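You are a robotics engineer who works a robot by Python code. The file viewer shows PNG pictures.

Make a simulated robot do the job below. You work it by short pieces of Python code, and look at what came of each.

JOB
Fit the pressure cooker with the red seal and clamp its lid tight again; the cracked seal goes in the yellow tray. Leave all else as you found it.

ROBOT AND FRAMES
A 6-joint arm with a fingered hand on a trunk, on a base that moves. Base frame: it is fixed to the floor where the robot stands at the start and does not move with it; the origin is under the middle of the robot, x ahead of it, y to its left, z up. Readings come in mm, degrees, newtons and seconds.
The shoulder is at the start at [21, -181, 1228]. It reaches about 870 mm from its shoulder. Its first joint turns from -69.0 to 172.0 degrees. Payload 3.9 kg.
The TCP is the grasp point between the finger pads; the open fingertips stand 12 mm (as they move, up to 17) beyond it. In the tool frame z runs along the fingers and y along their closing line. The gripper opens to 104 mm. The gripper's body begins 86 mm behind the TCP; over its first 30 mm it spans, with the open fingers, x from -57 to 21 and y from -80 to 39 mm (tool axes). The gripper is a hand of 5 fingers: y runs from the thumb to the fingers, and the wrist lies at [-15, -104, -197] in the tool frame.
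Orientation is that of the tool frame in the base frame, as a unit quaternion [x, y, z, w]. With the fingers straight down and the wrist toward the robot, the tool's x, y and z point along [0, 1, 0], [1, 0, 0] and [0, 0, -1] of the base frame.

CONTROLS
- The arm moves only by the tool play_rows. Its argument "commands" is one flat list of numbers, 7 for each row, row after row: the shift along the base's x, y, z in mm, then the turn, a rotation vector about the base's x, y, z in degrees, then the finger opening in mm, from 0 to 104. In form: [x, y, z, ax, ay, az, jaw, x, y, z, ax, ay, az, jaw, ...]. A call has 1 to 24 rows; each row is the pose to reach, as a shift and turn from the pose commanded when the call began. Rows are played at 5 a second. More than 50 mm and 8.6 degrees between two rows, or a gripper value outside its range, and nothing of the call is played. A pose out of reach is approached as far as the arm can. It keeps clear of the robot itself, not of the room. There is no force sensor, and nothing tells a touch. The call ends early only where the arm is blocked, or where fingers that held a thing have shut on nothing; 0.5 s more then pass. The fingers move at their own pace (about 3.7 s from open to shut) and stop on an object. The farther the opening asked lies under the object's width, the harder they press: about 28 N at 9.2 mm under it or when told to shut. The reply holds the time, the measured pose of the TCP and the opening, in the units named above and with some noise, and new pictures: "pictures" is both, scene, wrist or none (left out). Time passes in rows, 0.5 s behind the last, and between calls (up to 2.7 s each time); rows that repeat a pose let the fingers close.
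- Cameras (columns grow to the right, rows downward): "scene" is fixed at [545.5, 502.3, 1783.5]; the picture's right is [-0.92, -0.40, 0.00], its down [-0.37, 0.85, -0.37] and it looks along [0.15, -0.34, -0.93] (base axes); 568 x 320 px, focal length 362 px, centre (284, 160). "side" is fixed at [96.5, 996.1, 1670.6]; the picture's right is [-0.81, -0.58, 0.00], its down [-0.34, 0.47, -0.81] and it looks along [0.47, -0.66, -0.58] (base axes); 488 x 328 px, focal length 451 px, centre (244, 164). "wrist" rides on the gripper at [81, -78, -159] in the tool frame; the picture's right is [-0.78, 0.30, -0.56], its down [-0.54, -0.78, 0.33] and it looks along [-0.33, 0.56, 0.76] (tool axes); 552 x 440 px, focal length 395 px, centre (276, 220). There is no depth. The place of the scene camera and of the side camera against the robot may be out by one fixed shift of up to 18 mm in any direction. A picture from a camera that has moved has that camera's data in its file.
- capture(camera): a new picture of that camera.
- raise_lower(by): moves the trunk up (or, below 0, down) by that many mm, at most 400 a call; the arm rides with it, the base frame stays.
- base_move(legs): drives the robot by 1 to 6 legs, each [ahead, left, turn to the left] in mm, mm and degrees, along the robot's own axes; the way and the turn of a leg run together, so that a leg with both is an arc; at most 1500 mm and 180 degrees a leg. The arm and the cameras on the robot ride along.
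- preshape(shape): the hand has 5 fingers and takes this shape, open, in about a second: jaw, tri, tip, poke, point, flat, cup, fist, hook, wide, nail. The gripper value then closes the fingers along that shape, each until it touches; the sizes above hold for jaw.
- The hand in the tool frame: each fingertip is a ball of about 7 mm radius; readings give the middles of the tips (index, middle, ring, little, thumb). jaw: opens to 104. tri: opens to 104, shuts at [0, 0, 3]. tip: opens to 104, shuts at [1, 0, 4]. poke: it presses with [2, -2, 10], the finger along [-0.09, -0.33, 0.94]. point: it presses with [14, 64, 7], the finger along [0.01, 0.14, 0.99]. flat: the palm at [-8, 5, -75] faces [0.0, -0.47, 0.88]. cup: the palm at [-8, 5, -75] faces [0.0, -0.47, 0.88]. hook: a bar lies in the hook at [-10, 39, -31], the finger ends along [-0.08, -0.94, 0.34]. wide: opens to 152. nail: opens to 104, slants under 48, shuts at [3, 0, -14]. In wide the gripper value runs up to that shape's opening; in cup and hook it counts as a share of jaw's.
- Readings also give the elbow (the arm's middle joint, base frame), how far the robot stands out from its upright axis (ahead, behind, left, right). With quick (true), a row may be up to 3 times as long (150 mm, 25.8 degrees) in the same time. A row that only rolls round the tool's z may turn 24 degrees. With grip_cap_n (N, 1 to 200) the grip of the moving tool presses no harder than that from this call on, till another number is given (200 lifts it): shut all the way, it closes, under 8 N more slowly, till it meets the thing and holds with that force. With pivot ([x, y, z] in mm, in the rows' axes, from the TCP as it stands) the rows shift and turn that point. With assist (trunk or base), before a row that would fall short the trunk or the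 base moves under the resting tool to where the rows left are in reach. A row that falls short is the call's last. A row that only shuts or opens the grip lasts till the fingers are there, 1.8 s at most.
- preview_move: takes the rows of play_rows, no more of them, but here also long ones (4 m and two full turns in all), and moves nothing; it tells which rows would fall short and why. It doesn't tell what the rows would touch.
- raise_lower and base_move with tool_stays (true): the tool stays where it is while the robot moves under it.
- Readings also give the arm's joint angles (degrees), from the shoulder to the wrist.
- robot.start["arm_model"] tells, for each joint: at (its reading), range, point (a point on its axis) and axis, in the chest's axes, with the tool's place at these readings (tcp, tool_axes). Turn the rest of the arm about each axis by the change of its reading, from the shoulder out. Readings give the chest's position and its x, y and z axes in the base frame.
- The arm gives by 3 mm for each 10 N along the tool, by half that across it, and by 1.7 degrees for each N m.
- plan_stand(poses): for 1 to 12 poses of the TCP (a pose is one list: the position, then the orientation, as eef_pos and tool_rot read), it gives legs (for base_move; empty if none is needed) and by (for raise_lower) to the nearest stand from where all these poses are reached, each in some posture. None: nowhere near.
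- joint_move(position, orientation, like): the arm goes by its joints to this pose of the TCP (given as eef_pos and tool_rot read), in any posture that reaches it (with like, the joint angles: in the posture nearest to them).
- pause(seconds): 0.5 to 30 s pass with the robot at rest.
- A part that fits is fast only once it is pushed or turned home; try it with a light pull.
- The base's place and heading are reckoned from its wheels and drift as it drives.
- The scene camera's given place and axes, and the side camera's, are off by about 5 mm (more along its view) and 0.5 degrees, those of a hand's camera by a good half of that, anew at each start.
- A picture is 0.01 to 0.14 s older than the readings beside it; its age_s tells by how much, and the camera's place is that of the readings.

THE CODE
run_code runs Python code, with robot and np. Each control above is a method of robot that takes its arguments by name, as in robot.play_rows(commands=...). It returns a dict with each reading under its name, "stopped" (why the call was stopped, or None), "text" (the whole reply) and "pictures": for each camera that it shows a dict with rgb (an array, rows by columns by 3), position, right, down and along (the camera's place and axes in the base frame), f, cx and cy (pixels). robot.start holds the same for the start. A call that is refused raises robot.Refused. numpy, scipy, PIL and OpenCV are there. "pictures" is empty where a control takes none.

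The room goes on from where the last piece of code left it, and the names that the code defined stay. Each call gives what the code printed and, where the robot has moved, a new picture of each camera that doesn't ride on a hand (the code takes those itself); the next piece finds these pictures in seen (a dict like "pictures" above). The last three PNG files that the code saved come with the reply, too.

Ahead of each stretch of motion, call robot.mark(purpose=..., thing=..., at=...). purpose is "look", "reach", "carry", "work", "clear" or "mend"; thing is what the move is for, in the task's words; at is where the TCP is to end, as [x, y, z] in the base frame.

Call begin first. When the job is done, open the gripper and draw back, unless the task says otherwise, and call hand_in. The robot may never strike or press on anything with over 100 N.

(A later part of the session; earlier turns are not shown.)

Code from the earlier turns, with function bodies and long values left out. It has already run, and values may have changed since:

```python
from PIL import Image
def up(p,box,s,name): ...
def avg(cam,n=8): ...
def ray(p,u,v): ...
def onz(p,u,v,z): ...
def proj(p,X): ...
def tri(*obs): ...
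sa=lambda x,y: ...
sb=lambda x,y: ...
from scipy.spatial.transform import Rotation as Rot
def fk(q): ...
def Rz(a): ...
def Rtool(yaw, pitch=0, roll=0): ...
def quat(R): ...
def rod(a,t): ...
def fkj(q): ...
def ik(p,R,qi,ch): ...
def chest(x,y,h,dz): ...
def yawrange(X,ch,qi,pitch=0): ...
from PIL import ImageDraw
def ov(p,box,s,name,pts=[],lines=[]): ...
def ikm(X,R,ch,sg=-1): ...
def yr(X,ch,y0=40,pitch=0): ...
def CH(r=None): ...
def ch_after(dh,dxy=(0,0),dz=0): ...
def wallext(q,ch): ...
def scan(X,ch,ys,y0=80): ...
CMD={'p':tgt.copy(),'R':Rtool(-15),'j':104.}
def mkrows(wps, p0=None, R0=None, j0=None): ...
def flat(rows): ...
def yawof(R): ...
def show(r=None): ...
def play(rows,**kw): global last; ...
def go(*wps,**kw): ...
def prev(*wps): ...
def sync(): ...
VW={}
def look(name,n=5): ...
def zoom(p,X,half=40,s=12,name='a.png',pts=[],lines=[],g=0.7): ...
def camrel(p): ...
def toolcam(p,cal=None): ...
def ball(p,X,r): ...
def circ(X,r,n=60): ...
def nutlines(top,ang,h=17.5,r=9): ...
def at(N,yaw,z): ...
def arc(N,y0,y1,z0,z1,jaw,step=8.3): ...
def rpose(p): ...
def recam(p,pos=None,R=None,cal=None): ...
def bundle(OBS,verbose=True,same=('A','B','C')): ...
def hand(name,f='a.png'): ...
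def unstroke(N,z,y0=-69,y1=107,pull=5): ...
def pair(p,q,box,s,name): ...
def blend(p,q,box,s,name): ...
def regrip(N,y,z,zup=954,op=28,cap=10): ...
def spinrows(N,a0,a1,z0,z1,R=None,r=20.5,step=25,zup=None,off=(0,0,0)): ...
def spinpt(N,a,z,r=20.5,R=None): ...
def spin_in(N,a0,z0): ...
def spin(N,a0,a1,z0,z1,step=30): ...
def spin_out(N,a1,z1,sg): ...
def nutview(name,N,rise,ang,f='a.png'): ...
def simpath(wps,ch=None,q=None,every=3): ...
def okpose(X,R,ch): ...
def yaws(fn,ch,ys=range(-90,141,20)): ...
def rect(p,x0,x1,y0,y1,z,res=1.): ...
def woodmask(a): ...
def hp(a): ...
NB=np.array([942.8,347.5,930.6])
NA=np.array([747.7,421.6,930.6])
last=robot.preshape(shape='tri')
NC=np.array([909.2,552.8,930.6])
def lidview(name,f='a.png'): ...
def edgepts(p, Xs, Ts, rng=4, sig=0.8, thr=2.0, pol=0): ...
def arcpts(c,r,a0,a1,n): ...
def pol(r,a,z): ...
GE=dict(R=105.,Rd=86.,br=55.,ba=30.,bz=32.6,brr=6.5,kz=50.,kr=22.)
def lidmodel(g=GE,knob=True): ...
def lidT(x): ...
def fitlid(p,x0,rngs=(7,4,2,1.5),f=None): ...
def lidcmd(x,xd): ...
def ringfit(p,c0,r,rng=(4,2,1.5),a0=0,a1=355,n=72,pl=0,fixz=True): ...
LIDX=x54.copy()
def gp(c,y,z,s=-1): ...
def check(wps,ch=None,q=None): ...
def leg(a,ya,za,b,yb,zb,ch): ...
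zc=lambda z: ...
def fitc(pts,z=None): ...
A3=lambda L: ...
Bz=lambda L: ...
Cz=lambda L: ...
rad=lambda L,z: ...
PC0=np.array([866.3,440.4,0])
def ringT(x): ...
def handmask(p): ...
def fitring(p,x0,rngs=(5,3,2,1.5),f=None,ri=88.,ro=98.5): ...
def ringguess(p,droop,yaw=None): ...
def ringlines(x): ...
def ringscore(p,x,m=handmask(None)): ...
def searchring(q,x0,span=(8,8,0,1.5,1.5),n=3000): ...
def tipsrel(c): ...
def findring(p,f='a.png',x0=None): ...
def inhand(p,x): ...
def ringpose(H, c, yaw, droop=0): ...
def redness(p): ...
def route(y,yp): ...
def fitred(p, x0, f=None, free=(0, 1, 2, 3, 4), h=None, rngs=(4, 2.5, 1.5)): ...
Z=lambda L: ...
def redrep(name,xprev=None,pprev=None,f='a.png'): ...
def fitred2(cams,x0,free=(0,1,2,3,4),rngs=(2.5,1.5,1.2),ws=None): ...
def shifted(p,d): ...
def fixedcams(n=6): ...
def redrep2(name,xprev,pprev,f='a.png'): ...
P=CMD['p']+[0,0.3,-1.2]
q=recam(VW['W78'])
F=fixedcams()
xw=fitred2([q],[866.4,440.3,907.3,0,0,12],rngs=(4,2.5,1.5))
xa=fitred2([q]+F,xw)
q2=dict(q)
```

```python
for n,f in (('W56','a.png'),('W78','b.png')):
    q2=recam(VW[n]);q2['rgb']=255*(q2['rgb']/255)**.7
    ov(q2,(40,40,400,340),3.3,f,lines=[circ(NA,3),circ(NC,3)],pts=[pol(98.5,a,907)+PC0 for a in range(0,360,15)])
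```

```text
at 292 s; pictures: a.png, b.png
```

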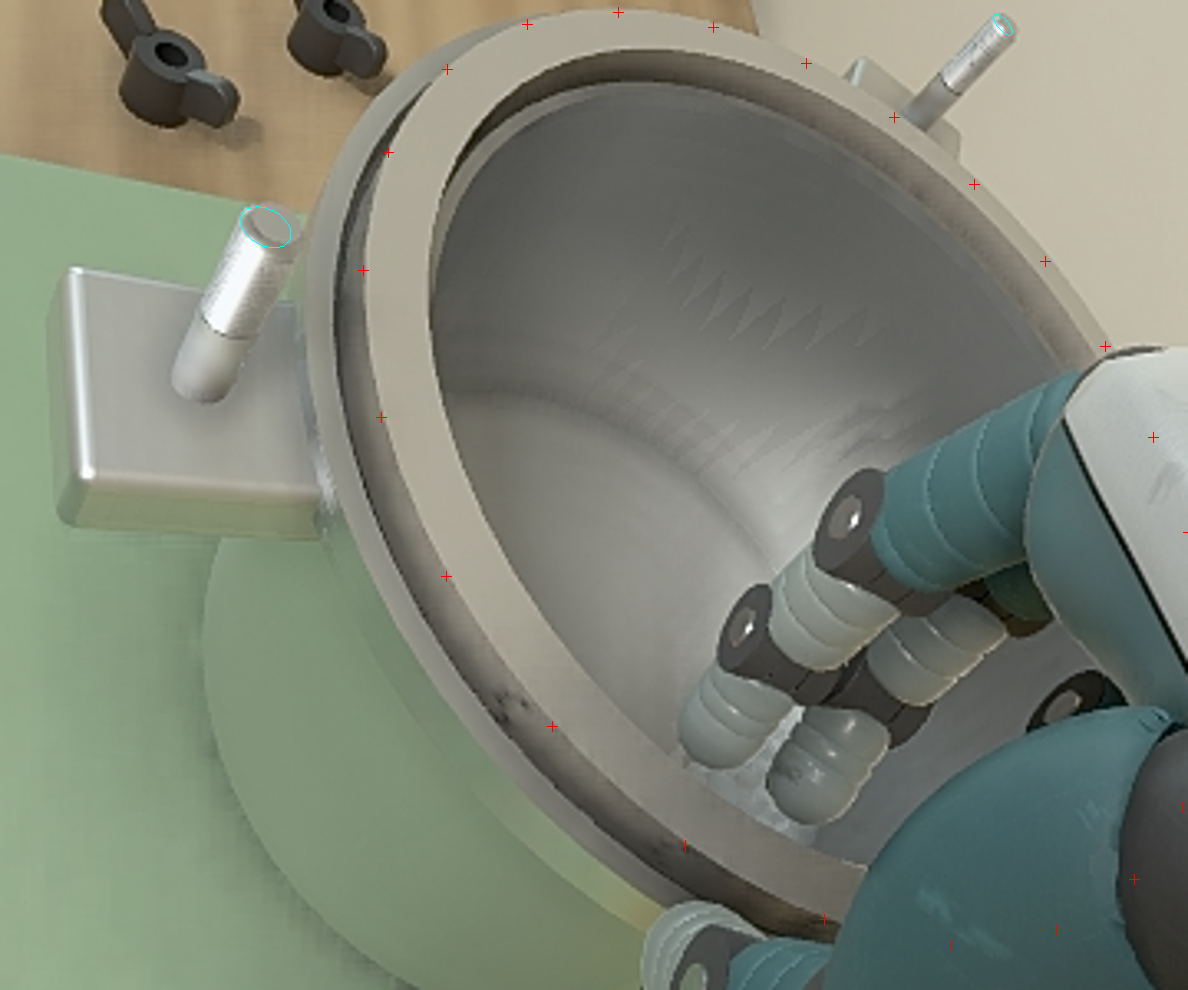

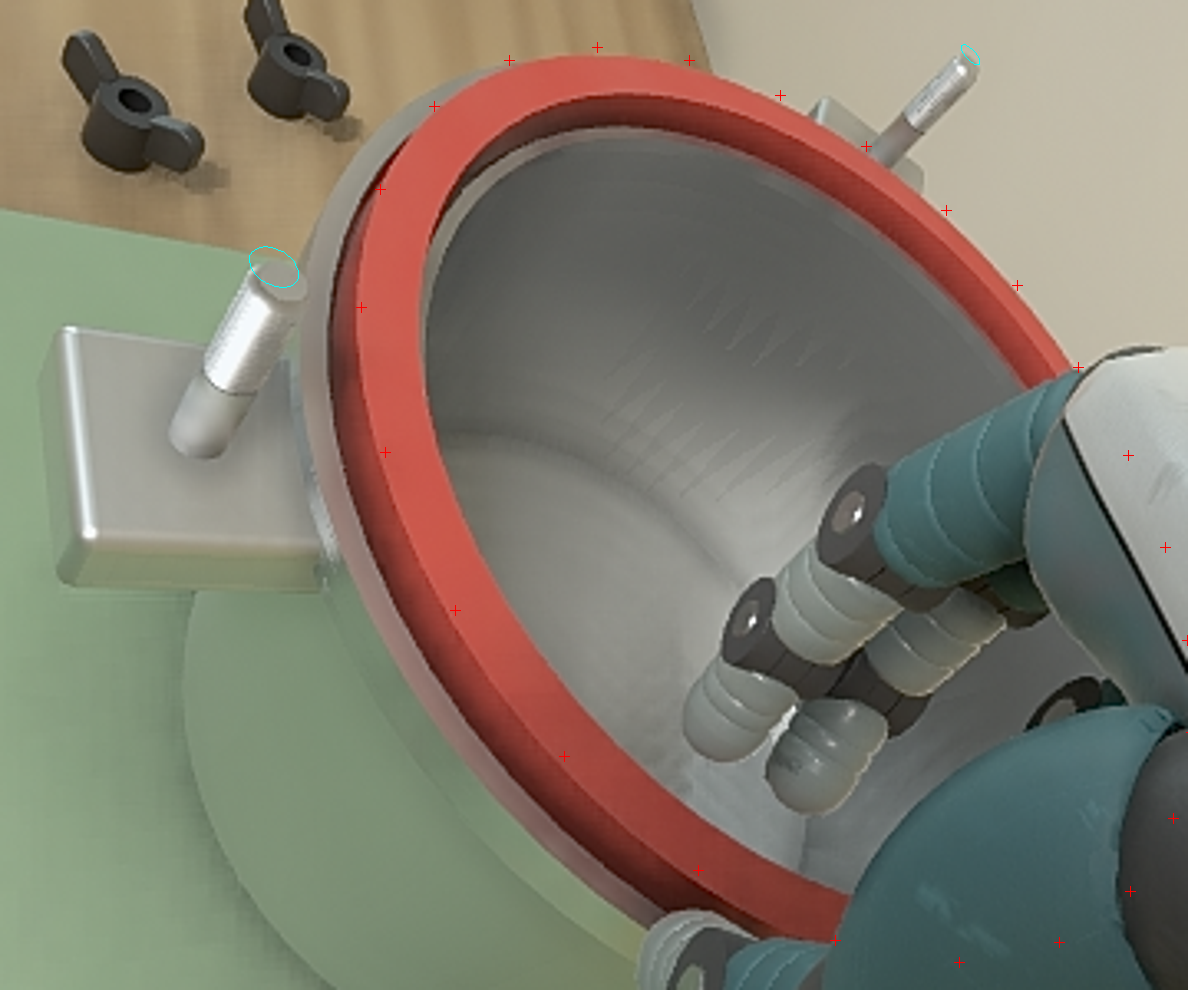

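```python
wps=[(CMD['p']+[0,0,18],None,26,12),([812,352,950],Rtool(58,6),40,25),([720,335,950],Rtool(42,2),60,40),([645,322,905],Rtool(28),60,40),([LIDX[0],LIDX[1],868],27,60,25)]
prev(*wps)
```

```text
every row is in reach
fingertips at the last pose, as now bent (base frame): [[640.0, 336.0, 863.0], [648.0, 321.0, 863.0], [633.0, 295.0, 924.0], [637.0, 283.0, 929.0], [611.0, 311.0, 865.0]]
at 292 s; pictures: scene, side
```

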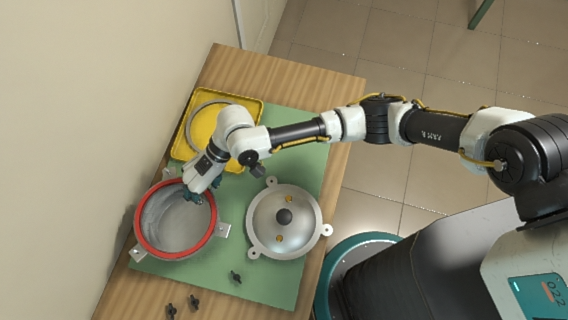

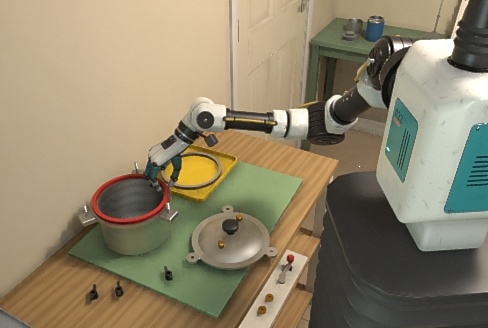

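```python
robot.mark(purpose='reach',thing='lid',at=[LIDX[0],LIDX[1],830.0])
go(*wps,grip_cap_n=200)
p=look('W79');x79=fitlid(recam(p),LIDX,f='a.png');print(last['eef_pos']-CMD['p'])
for n in ('W49','W50','W51','W52','W53'): print(n,VW[n]['cmd']['p'],VW[n]['r']['eef_pos'],np.array(VW[n]['r']['fingertips'])[[0,1,4]].tolist())
```

```text
t 295.8 pos [629.0, 322.1, 868.9] yaw 27.1 tilt [-0.14  0.22] open 60.5 q [-23.1, 16.4, 0.0, 123.6, 0.4, -65.2, 25.0] stopped None 
   tips [[8.4, 36.8, 4.3], [-9.4, 37.7, 3.6], [-23.9, -7.3, -55.2], [-36.1, -8.8, -62.0], [0.1, -37.6, 3.7]]
lid [629.13 319.73 794.89  -0.21   0.29  71.33] rms 0.31 150 / 170 [-0.04, -0.04, -0.02, 0.18, -0.45, -0.06]
[0.14 2.68 0.9 ]
W49 [867.66 442.53 956.2 ] [866.6, 441.4, 950.5] [[9.7, 18.8, 3.6], [-8.8, 16.3, 2.4], [1.5, -19.4, -0.3]]
W50 [864.96 442.01 962.22] [864.7, 439.3, 958.0] [[9.3, 18.3, 3.1], [-9.1, 15.6, 2.7], [0.0, -20.5, 1.8]]
W51 [865.11 443.32 998.78] [866.4, 441.7, 997.3] [[9.3, 18.3, 3.1], [-9.1, 15.6, 2.7], [-0.8, -20.0, 1.9]]
W52 [630. 325. 828.] [627.5, 324.5, 828.5] [[9.3, 18.3, 3.1], [-9.2, 16.6, 2.7], [-0.8, -20.0, 1.9]]
W53 [630.45 325.23 826.5 ] [628.7, 322.2, 826.5] [[8.7, 18.3, 3.1], [-8.7, 16.1, 3.0], [0.5, -19.5, 1.7]]
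at 296 s; pictures: scene, side, a.png
```

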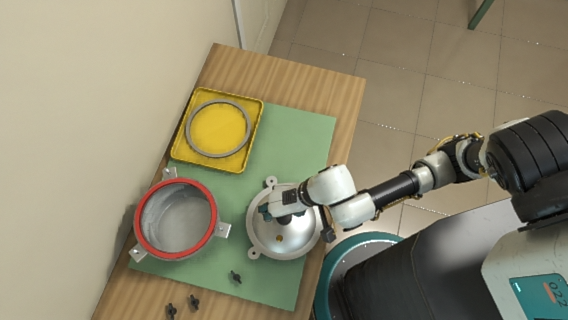

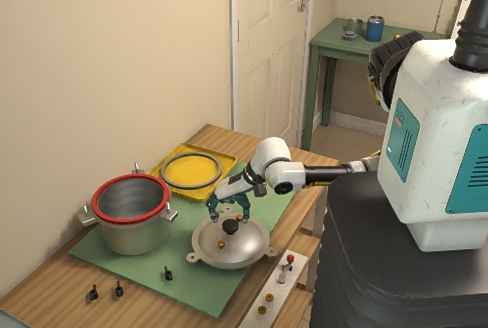

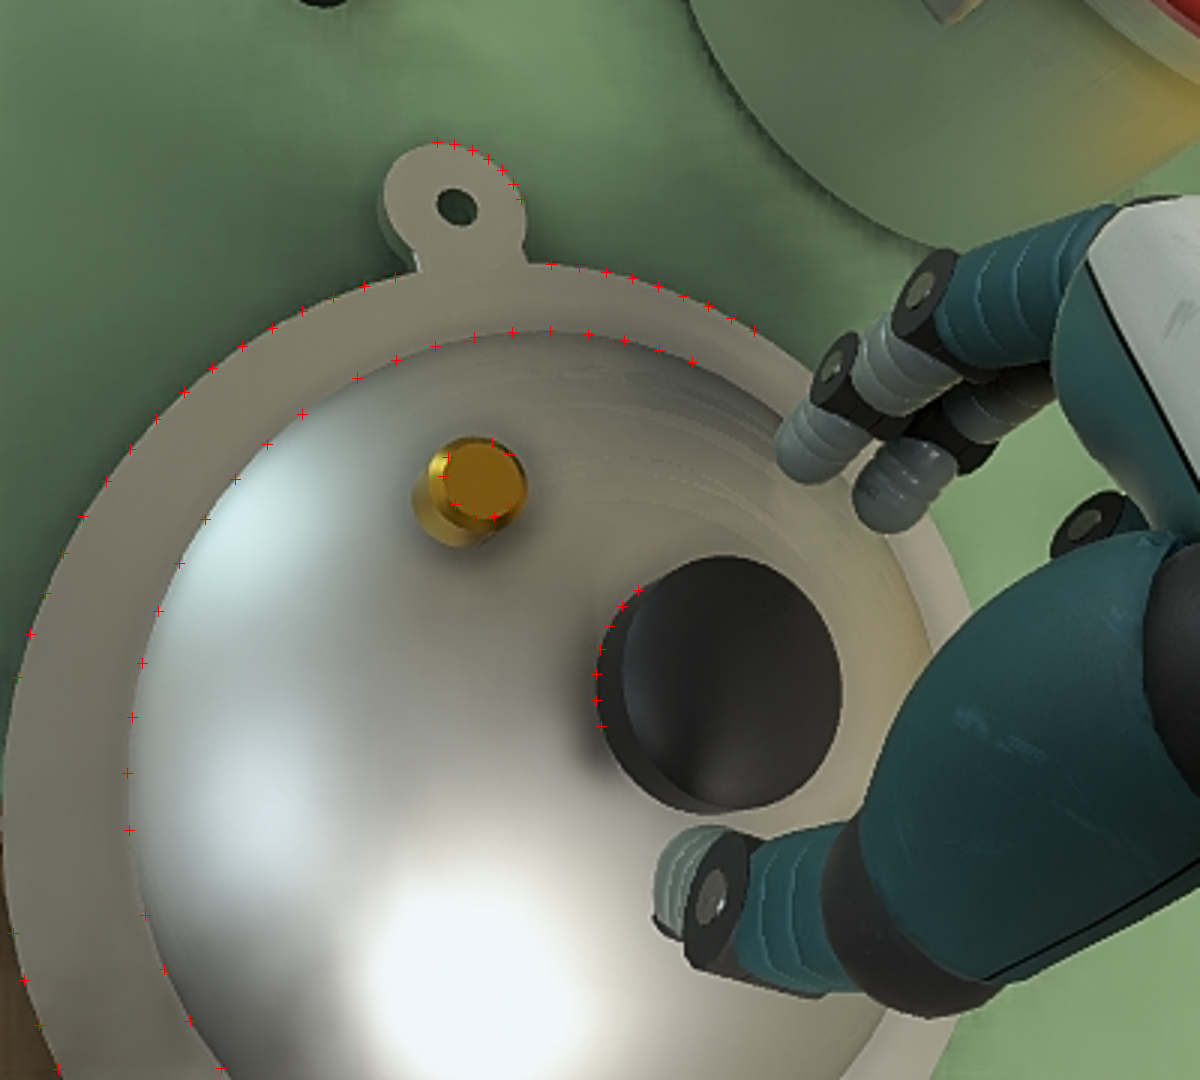

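```python
P=np.array([629.2,318.4,828.5])
go((P+[0,0,12],None,58,15),(P,None,None,7),(None,None,20),(None,None,20),grip_cap_n=200)
p=look('W80');x80=fitlid(recam(p),x79,f='a.png');print(last['eef_pos']-CMD['p'])
```

```text
t 299.2 pos [629.3, 318.8, 827.4] yaw 27.1 tilt [-0.2   0.12] open 27.5 q [-23.2, 14.1, 0.0, 116.4, -1.1, -57.9, 23.7] stopped None 
   tips [[8.8, 19.7, 3.0], [-9.0, 15.8, 2.4], [-24.9, -5.0, -65.6], [-37.1, -4.9, -71.5], [0.7, -19.6, 2.0]]
lid [630.73 318.88 795.18  -0.56   0.74  72.04] rms 0.24 156 / 170 [-0.04, -0.04, -0.05, 0.3, 0.07, -0.15]
[ 0.1  0.4 -1.1]
at 299 s; pictures: scene, side, a.png
```

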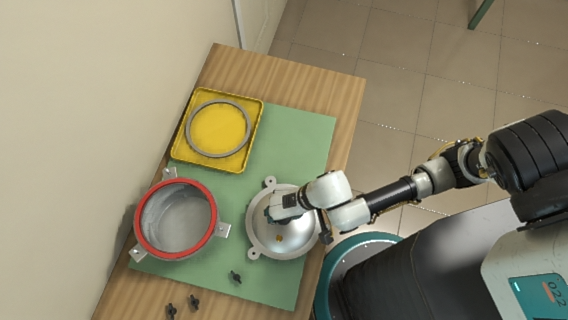

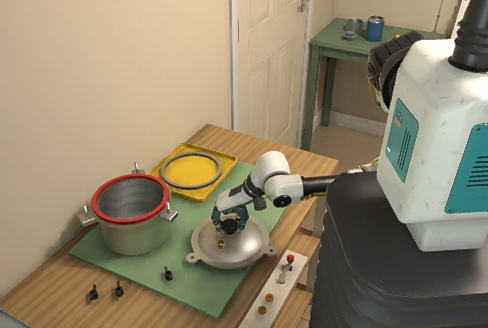

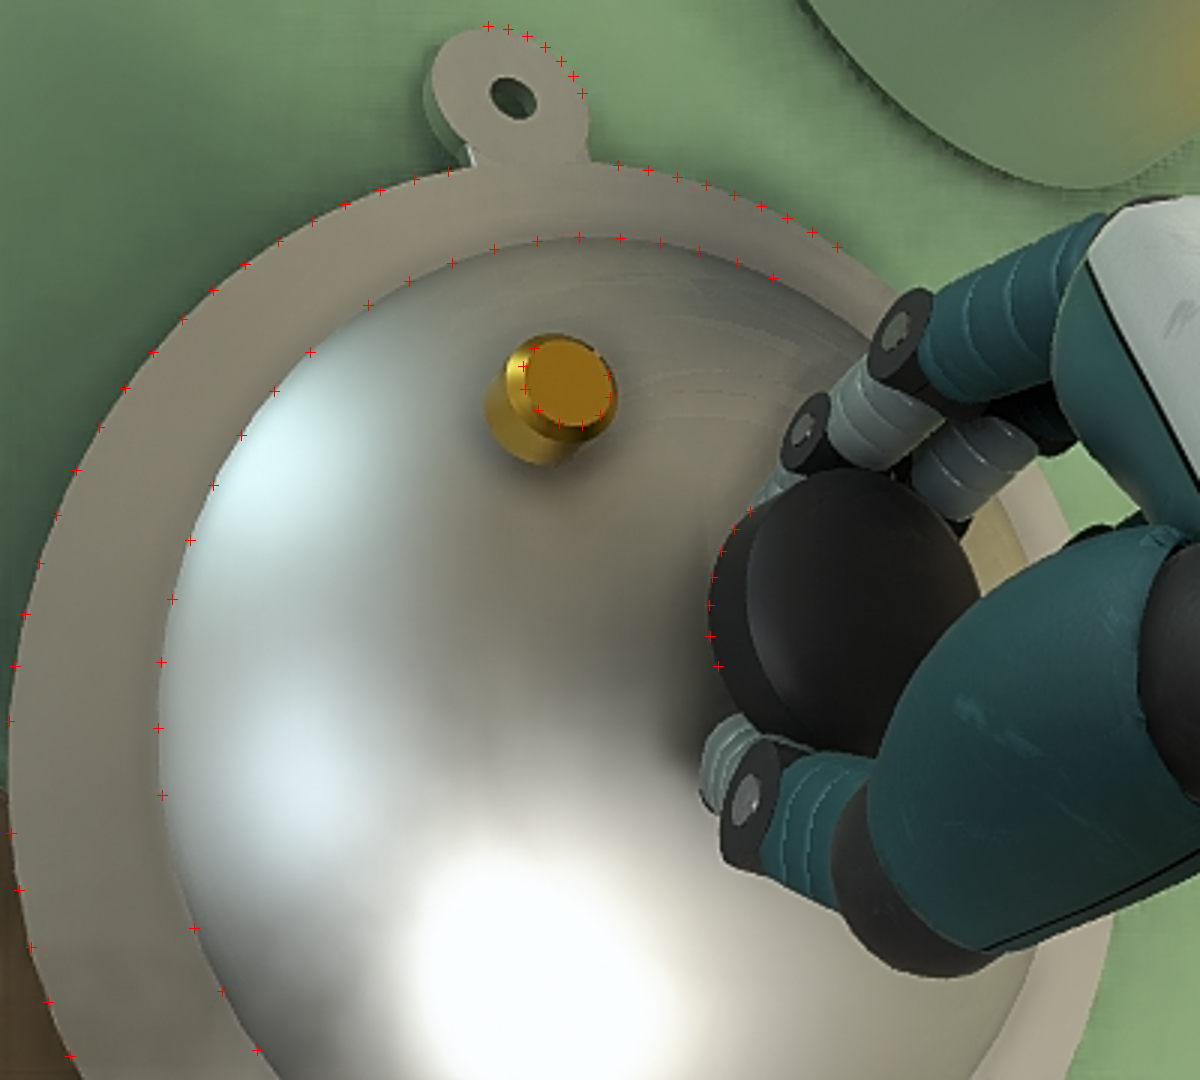

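```python
wps=[(CMD['p']+[0,0,12],None,None,6),([630,322,870],26.5,None,16),([630,325,940],26,None,24),([634,327,974],None,None,20),([660,340,992],25.5,None,20),([760,388,1001],25,None,28),([845,430,1001],24.3,None,24),([865.3,440.5,999],24.1,None,12),([865.3,440.5,984],None,None,8)]
prev(*wps)
robot.mark(purpose='carry',thing='lid',at=[865.5,440.5,945.5])
go(*wps,grip_cap_n=200)
p=look('W81')
pos,R=rpose(VW['W80']);pos2,R2=rpose(p)
x0=x80.copy();x0[:3]=pos2+R2@R.T@(x80[:3]-pos);x0[5]+=yawof(R2)-yawof(R)
x81=fitlid(recam(p),x0,f='a.png');print(last['eef_pos']-CMD['p'])
up(avg('scene',5),(110,145,250,285),7,'b.png');up(avg('side',5),(60,110,195,260),7,'c.png')
```

```text
every row is in reach
fingertips at the last pose, as now bent (base frame): [[879.0, 458.0, 980.0], [883.0, 439.0, 981.0], [870.0, 416.0, 1048.0], [875.0, 405.0, 1054.0], [846.0, 433.0, 982.0]]
t 305.0 pos [866.2, 442.1, 983.4] yaw 24.1 tilt [-0.1   0.06] open 26.6 q [30.2, 16.1, 0.0, 84.3, 6.2, -78.7, 13.7] stopped None 
   tips [[9.3, 20.0, 3.1], [-10.0, 15.9, 2.5], [-24.4, -4.1, -66.0], [-37.1, -4.9, -71.5], [0.7, -19.6, 2.0]]
lid [866.9  442.64 951.43  -0.08   1.67  68.82] rms 0.34 150 / 170 [-0.06, -0.06, -0.01, 0.27, -0.29, -0.3]
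[ 0.9  1.6 -0.6]
at 305 s; pictures: scene, side, a.png, b.png, c.png
```

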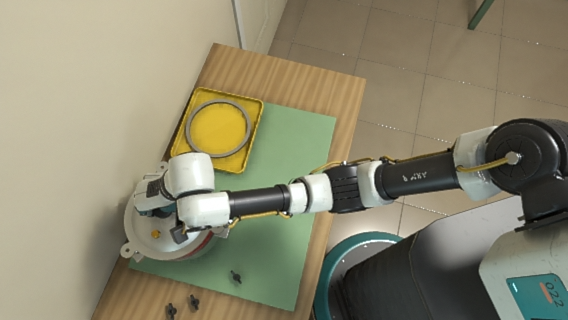

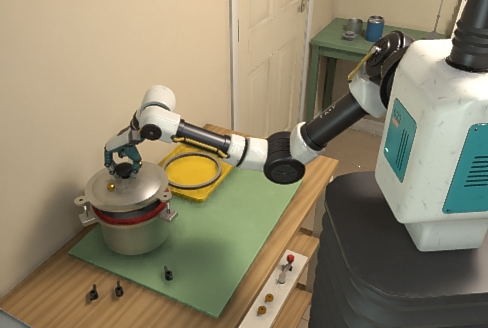

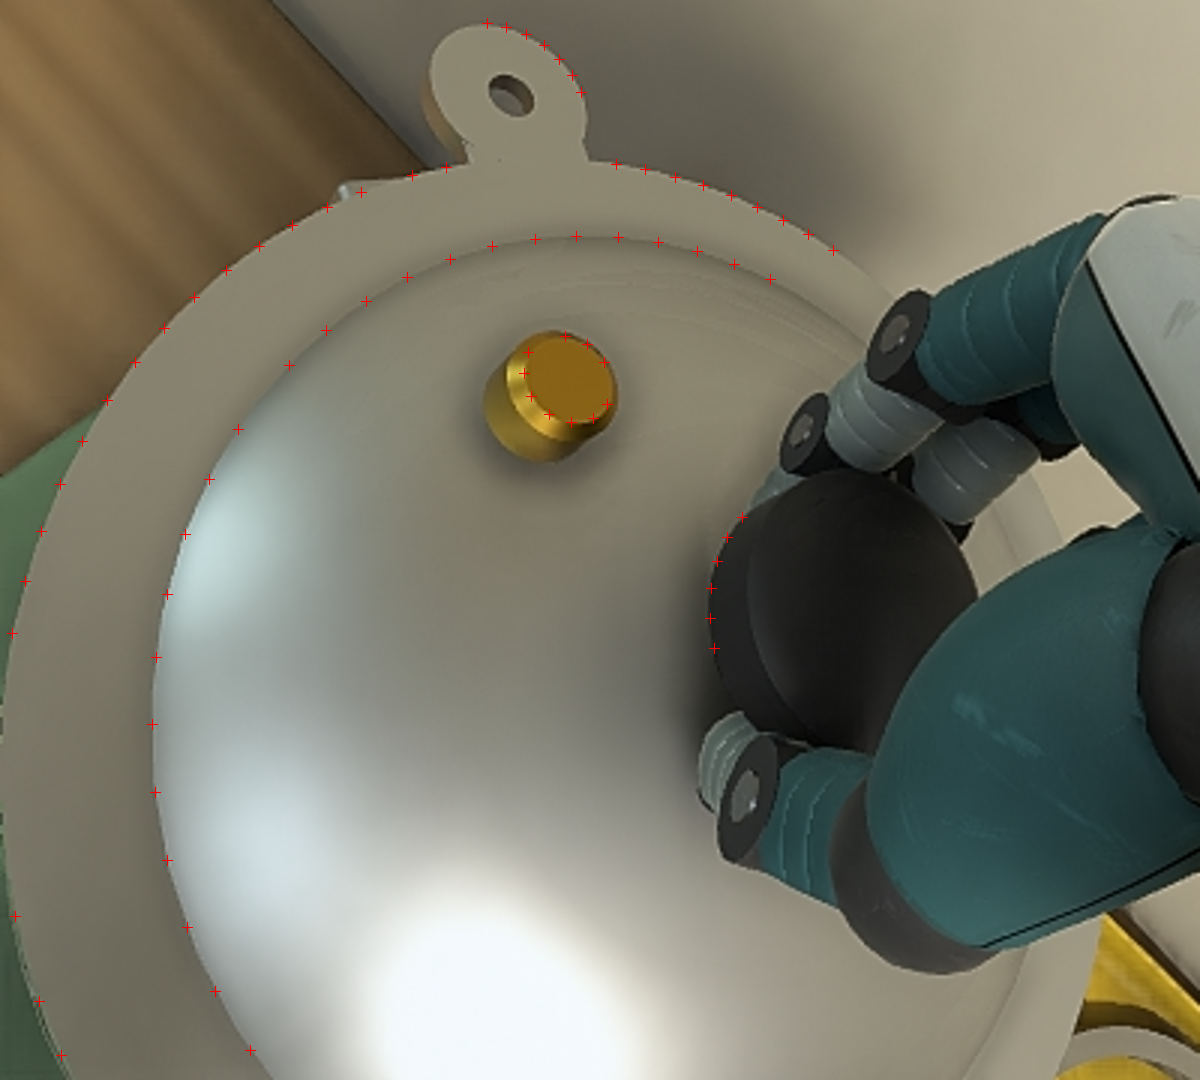

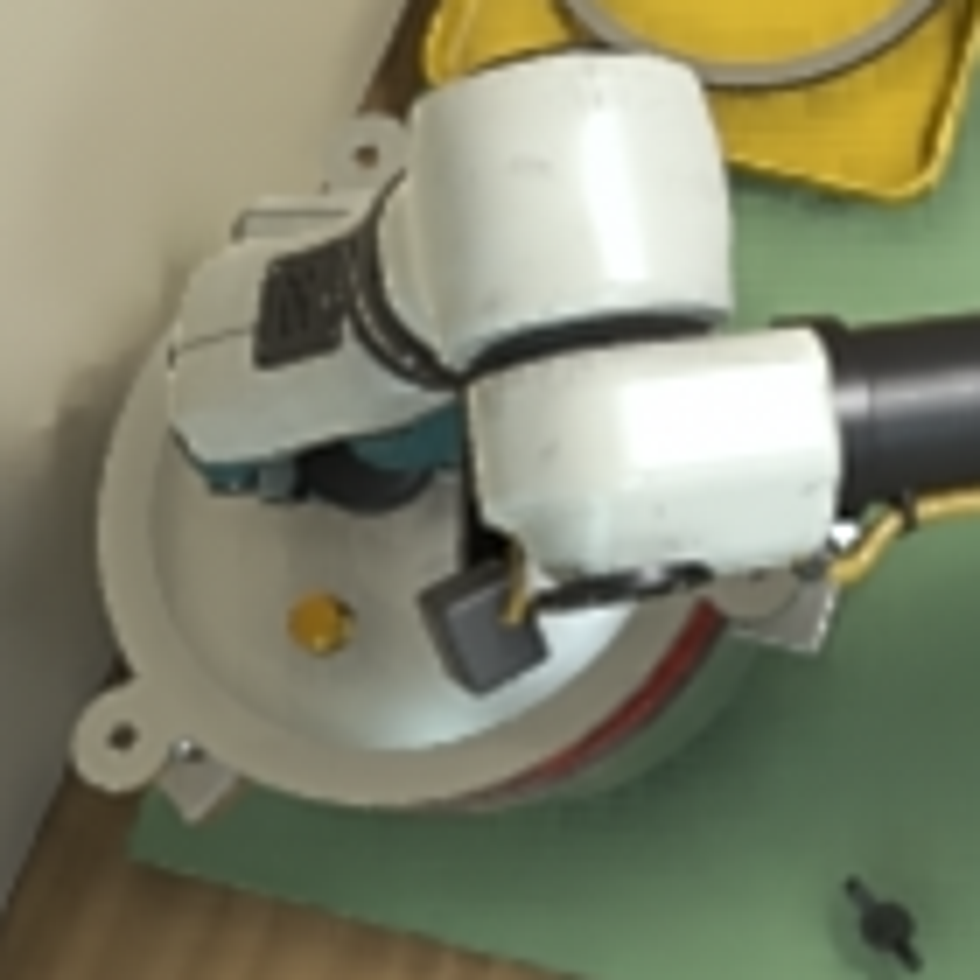

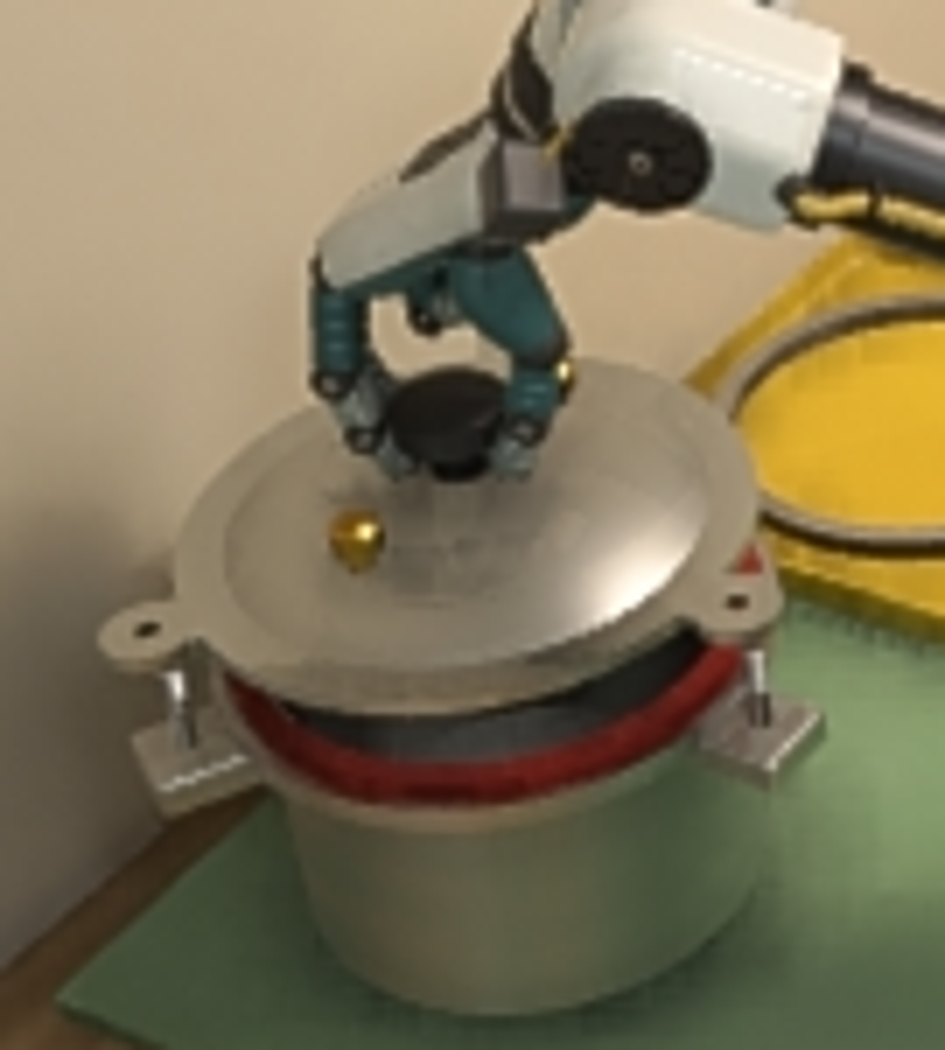

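```python
print(GE)
def lugs(x):
    R,t=lidT(np.array(x,float));return [t+R@pol(120,a,0) for a in (120,240,0)]
def lidlines(x):
    R,t=lidT(np.array(x,float));L=[np.array(circ([0,0,0],105.4))@R.T+t]
    for a in (0,120,240):
        L+= [np.array(circ(pol(120,a,0),16))@R.T+t,np.array(circ(pol(120,a,0),4.75))@R.T+t]
    return L
F=fixedcams()
SL=[[N,N-[0,0,35]] for N in (NA,NB,NC)]
ov(F[0],(110,145,250,285),8,'b.png',lines=lidlines(x81)+SL);ov(F[1],(60,140,195,240),9,'c.png',lines=lidlines(x81)+SL)
print(lugs(x81),NA,NB,NC)
```

```text
{'R': np.float64(105.37261192456614), 'Rd': np.float64(88.28488608616198), 'br': np.float64(55.546087055911165), 'ba': np.float64(28.550502981842396), 'bz': 32.6, 'brr': np.float64(7.168984913868329), 'kz': 50.0, 'kr': np.float64(22.20056629005593)}
[array([748.37, 424.23, 954.9 ]), array([942.1 , 349.14, 949.37]), array([910.23, 554.53, 950.  ])] [747.7 421.6 930.6] [942.8 347.5 930.6] [909.2 552.8 930.6]
at 305 s; pictures: b.png, c.png
```

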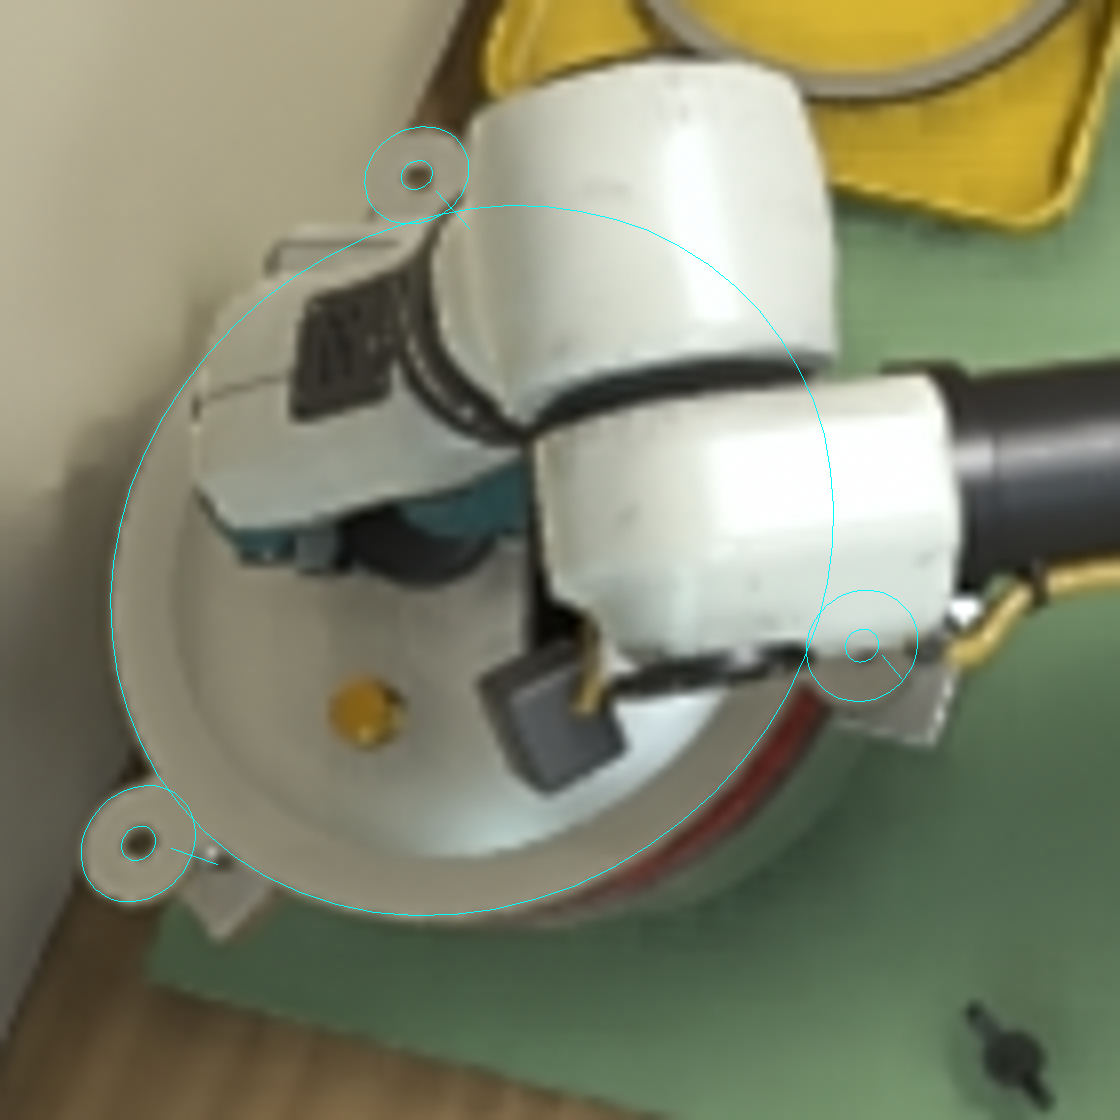

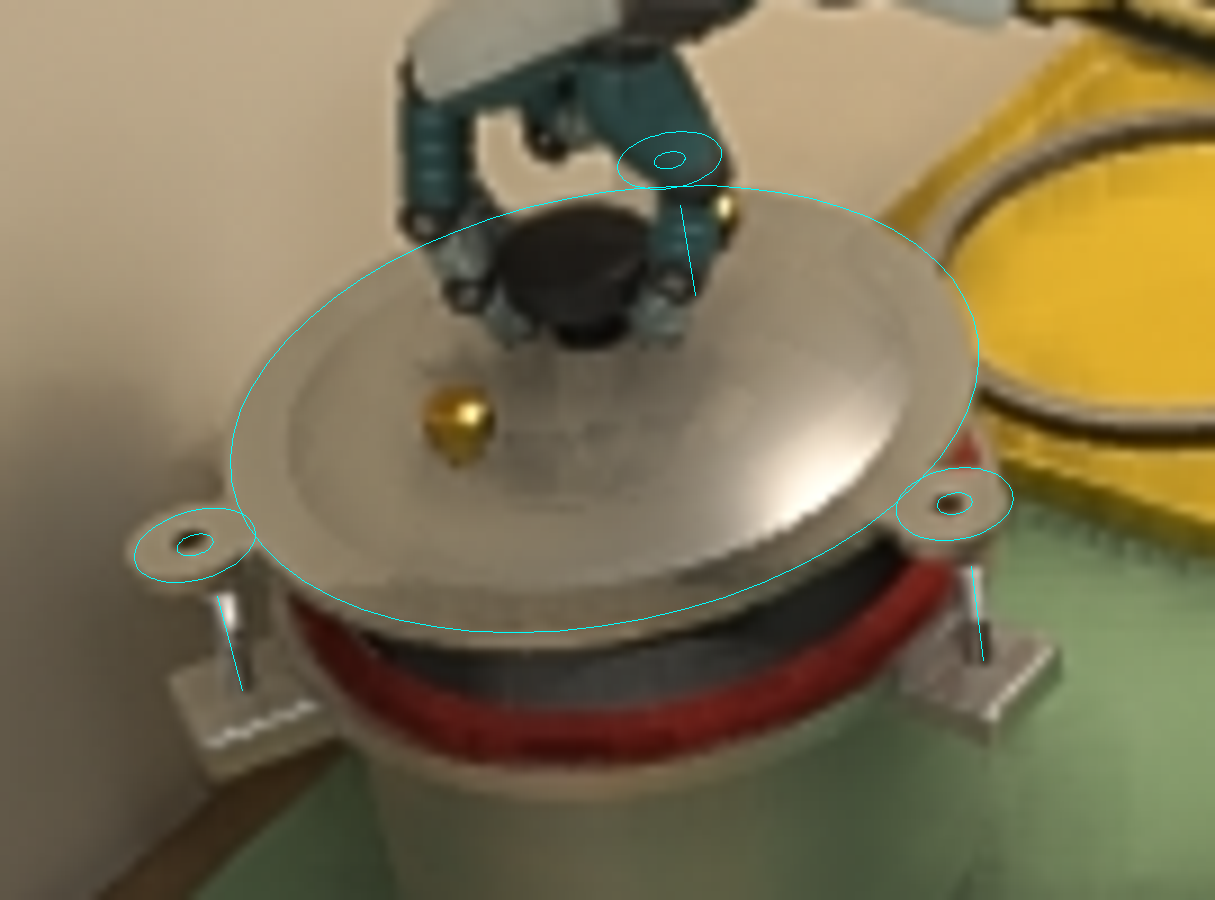

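```python
P,Q=lidcmd(x81,[866.2,440.2,939.5,0,0,69.05]);print(P)
go((P+[0,0,3],Q,None,5),(P,None,None,3),grip_cap_n=200)
def lidnow(name,x0):
    p=look(name);x=fitlid(recam(p),x0);print('read-cmd',last['eef_pos']-CMD['p']);print('holes-studs',[np.round(a-b,1) for a,b in zip(lugs(x),(NA,NB,NC))])
    zoom(recam(p),NC,45,10,'a.png',lines=lidlines(x)+[circ(NC,3)])
    F=fixedcams();p['F']=F
    ov(F[0],(110,145,250,285),8,'b.png',lines=lidlines(x)+SL);ov(F[1],(60,150,195,240),9,'c.png',lines=lidlines(x)+SL);return x
x82=lidnow('W82',np.array([866.2,440.2,939.5,0,0,69.05]))
```

```text
[863.66 438.01 972.01]
t 305.9 pos [861.4, 438.7, 972.3] yaw 24.1 tilt [1.36 0.21] open 26.6 q [27.9, 15.8, 0.0, 85.3, 5.0, -76.1, 14.1] stopped None 
   tips [[9.4, 19.2, 2.7], [-10.0, 15.9, 2.5], [-24.4, -4.1, -66.0], [-37.1, -4.9, -71.5], [0.7, -19.6, 2.0]]
lid [862.85 439.47 940.72   0.14   0.34  69.48] rms 0.35 150 / 170 [-0.09, -0.02, -0.03, 0.23, -0.31, -0.28]
read-cmd [-2.26  0.69  0.29]
holes-studs [array([-3.2, -1.9, 10.8]), array([-3.6, -0.6,  9.4]), array([-4.3, -0.9, 10.1])]
box (121, 71, 211, 161) scale 10
at 306 s; pictures: scene, side, a.png, b.png, c.png
```

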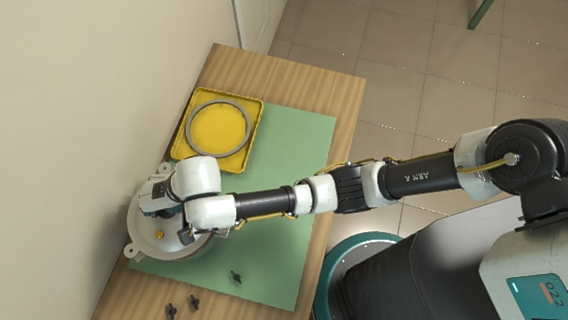

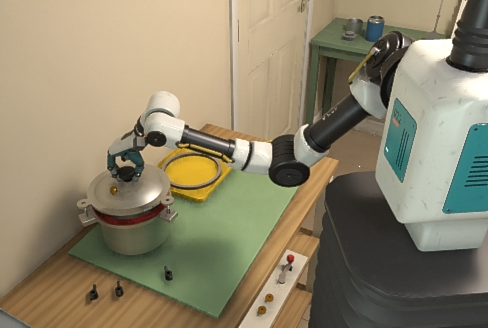

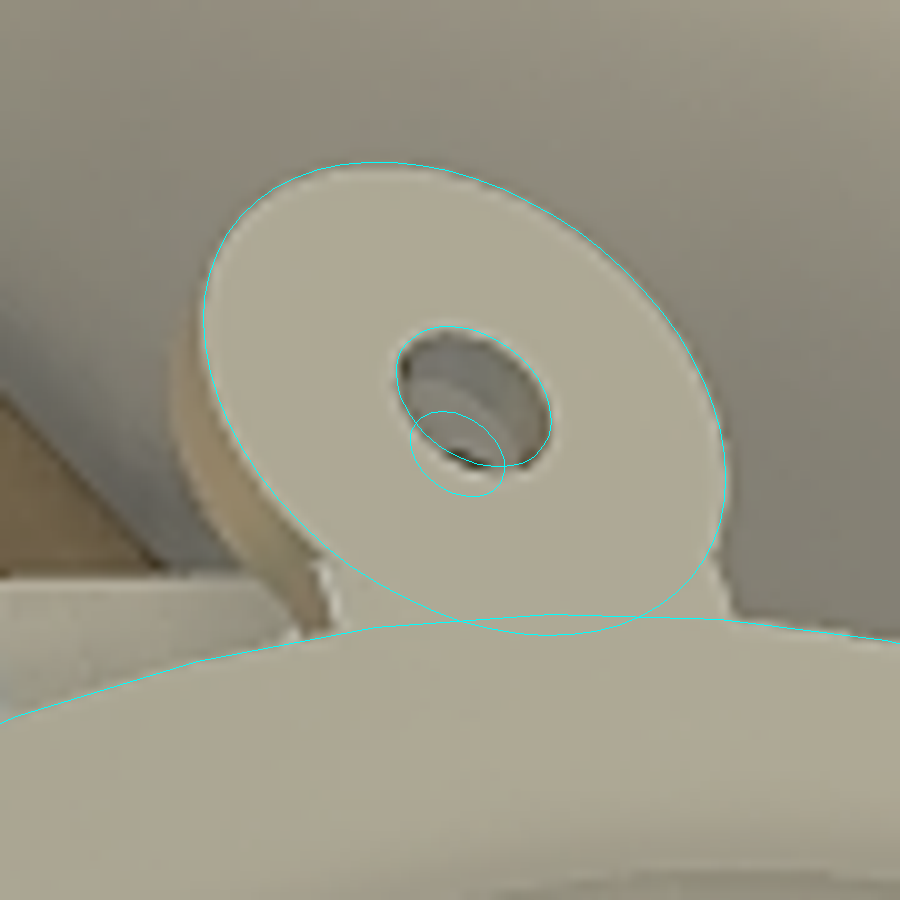

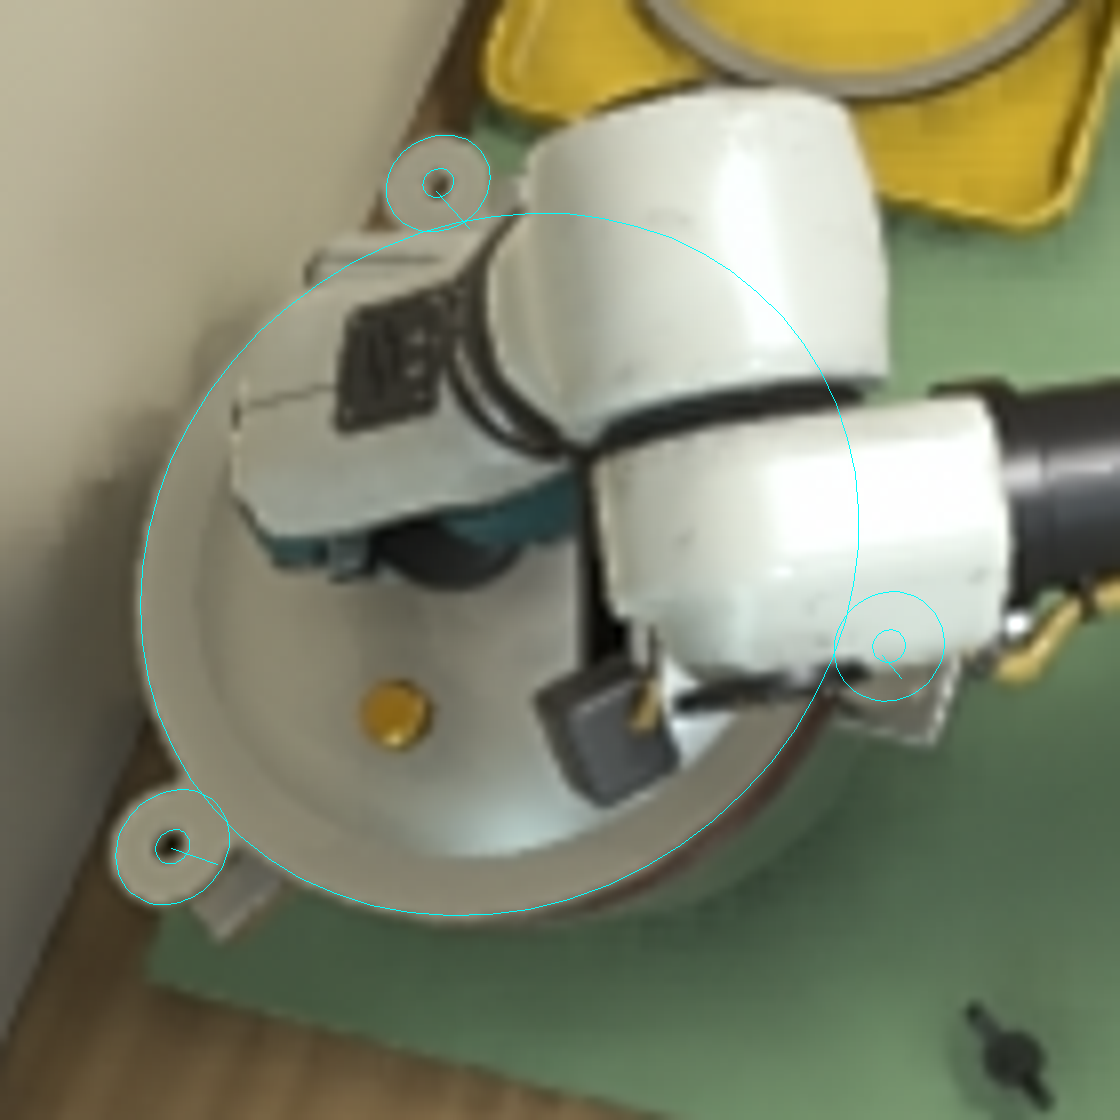

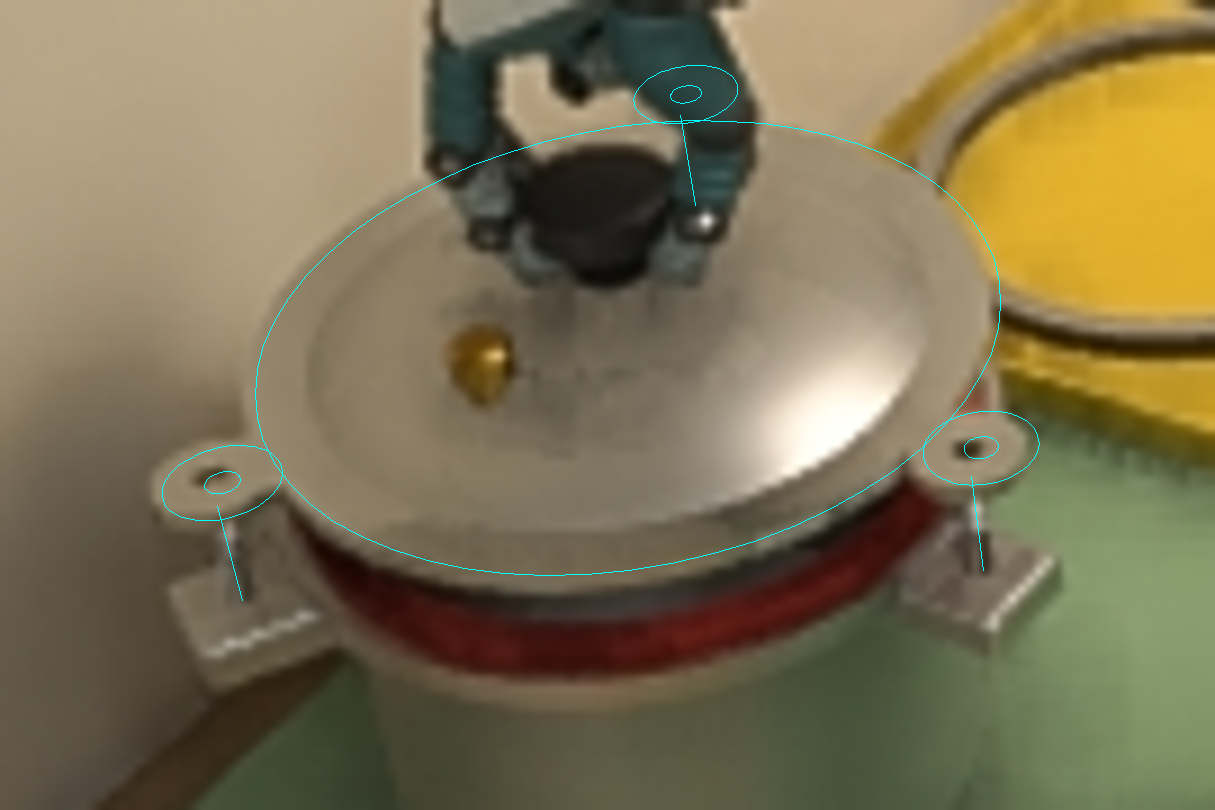

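```python
for i in range(3):
    r=robot.capture(camera='wrist');print(r.get('eef_pos'),r.get('tool_rot'),r['pictures']['wrist']['position'])
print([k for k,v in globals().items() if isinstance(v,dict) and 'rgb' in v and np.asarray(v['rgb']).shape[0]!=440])
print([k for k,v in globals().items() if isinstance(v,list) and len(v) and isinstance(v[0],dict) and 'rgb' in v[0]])
from scipy.ndimage import map_coordinates
def rect(p,c,z,half,res,f,lines=[],lo=None,hi=None):
    n=int(2*half/res);g=(np.arange(n)+.5)*res-half
    X=np.stack([c[0]-g[:,None]+0*g[None,:],c[1]-g[None,:]+0*g[:,None],np.full((n,n),z)],-1).reshape(-1,3)
    uv=proj(p,X)-.5;a=np.asarray(p['rgb'],float)
    im=np.stack([map_coordinates(a[...,k],[uv[:,1],uv[:,0]],order=3,mode='nearest') for k in range(3)],-1).reshape(n,n,3)
    lo=im.min() if lo is None else lo;hi=im.max() if hi is None else hi
    I=Image.fromarray(np.clip((im-lo)/(hi-lo)*255,0,255).astype(np.uint8));d=ImageDraw.Draw(I)
    for L,col in lines:d.line([((c[1]-x[1]+half)/res,(c[0]-x[0]+half)/res) for x in L],fill=col)
    if f:I.save(f)
    return I
p=look('W82b',16);hC=lugs(x82)[2]
rect(recam(p),hC,930,14,.035,'a.png',[(circ(hC,4.75),'cyan'),(circ(NC,4),'red'),(circ(NC,3),'red')])
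zoom(recam(p),NC,16,30,'b.png',g=1)
```

```text
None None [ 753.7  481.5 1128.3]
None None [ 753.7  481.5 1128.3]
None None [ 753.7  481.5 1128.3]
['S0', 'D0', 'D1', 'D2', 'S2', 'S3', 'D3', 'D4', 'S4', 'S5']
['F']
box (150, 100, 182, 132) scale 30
at 306 s; pictures: a.png, b.png
```

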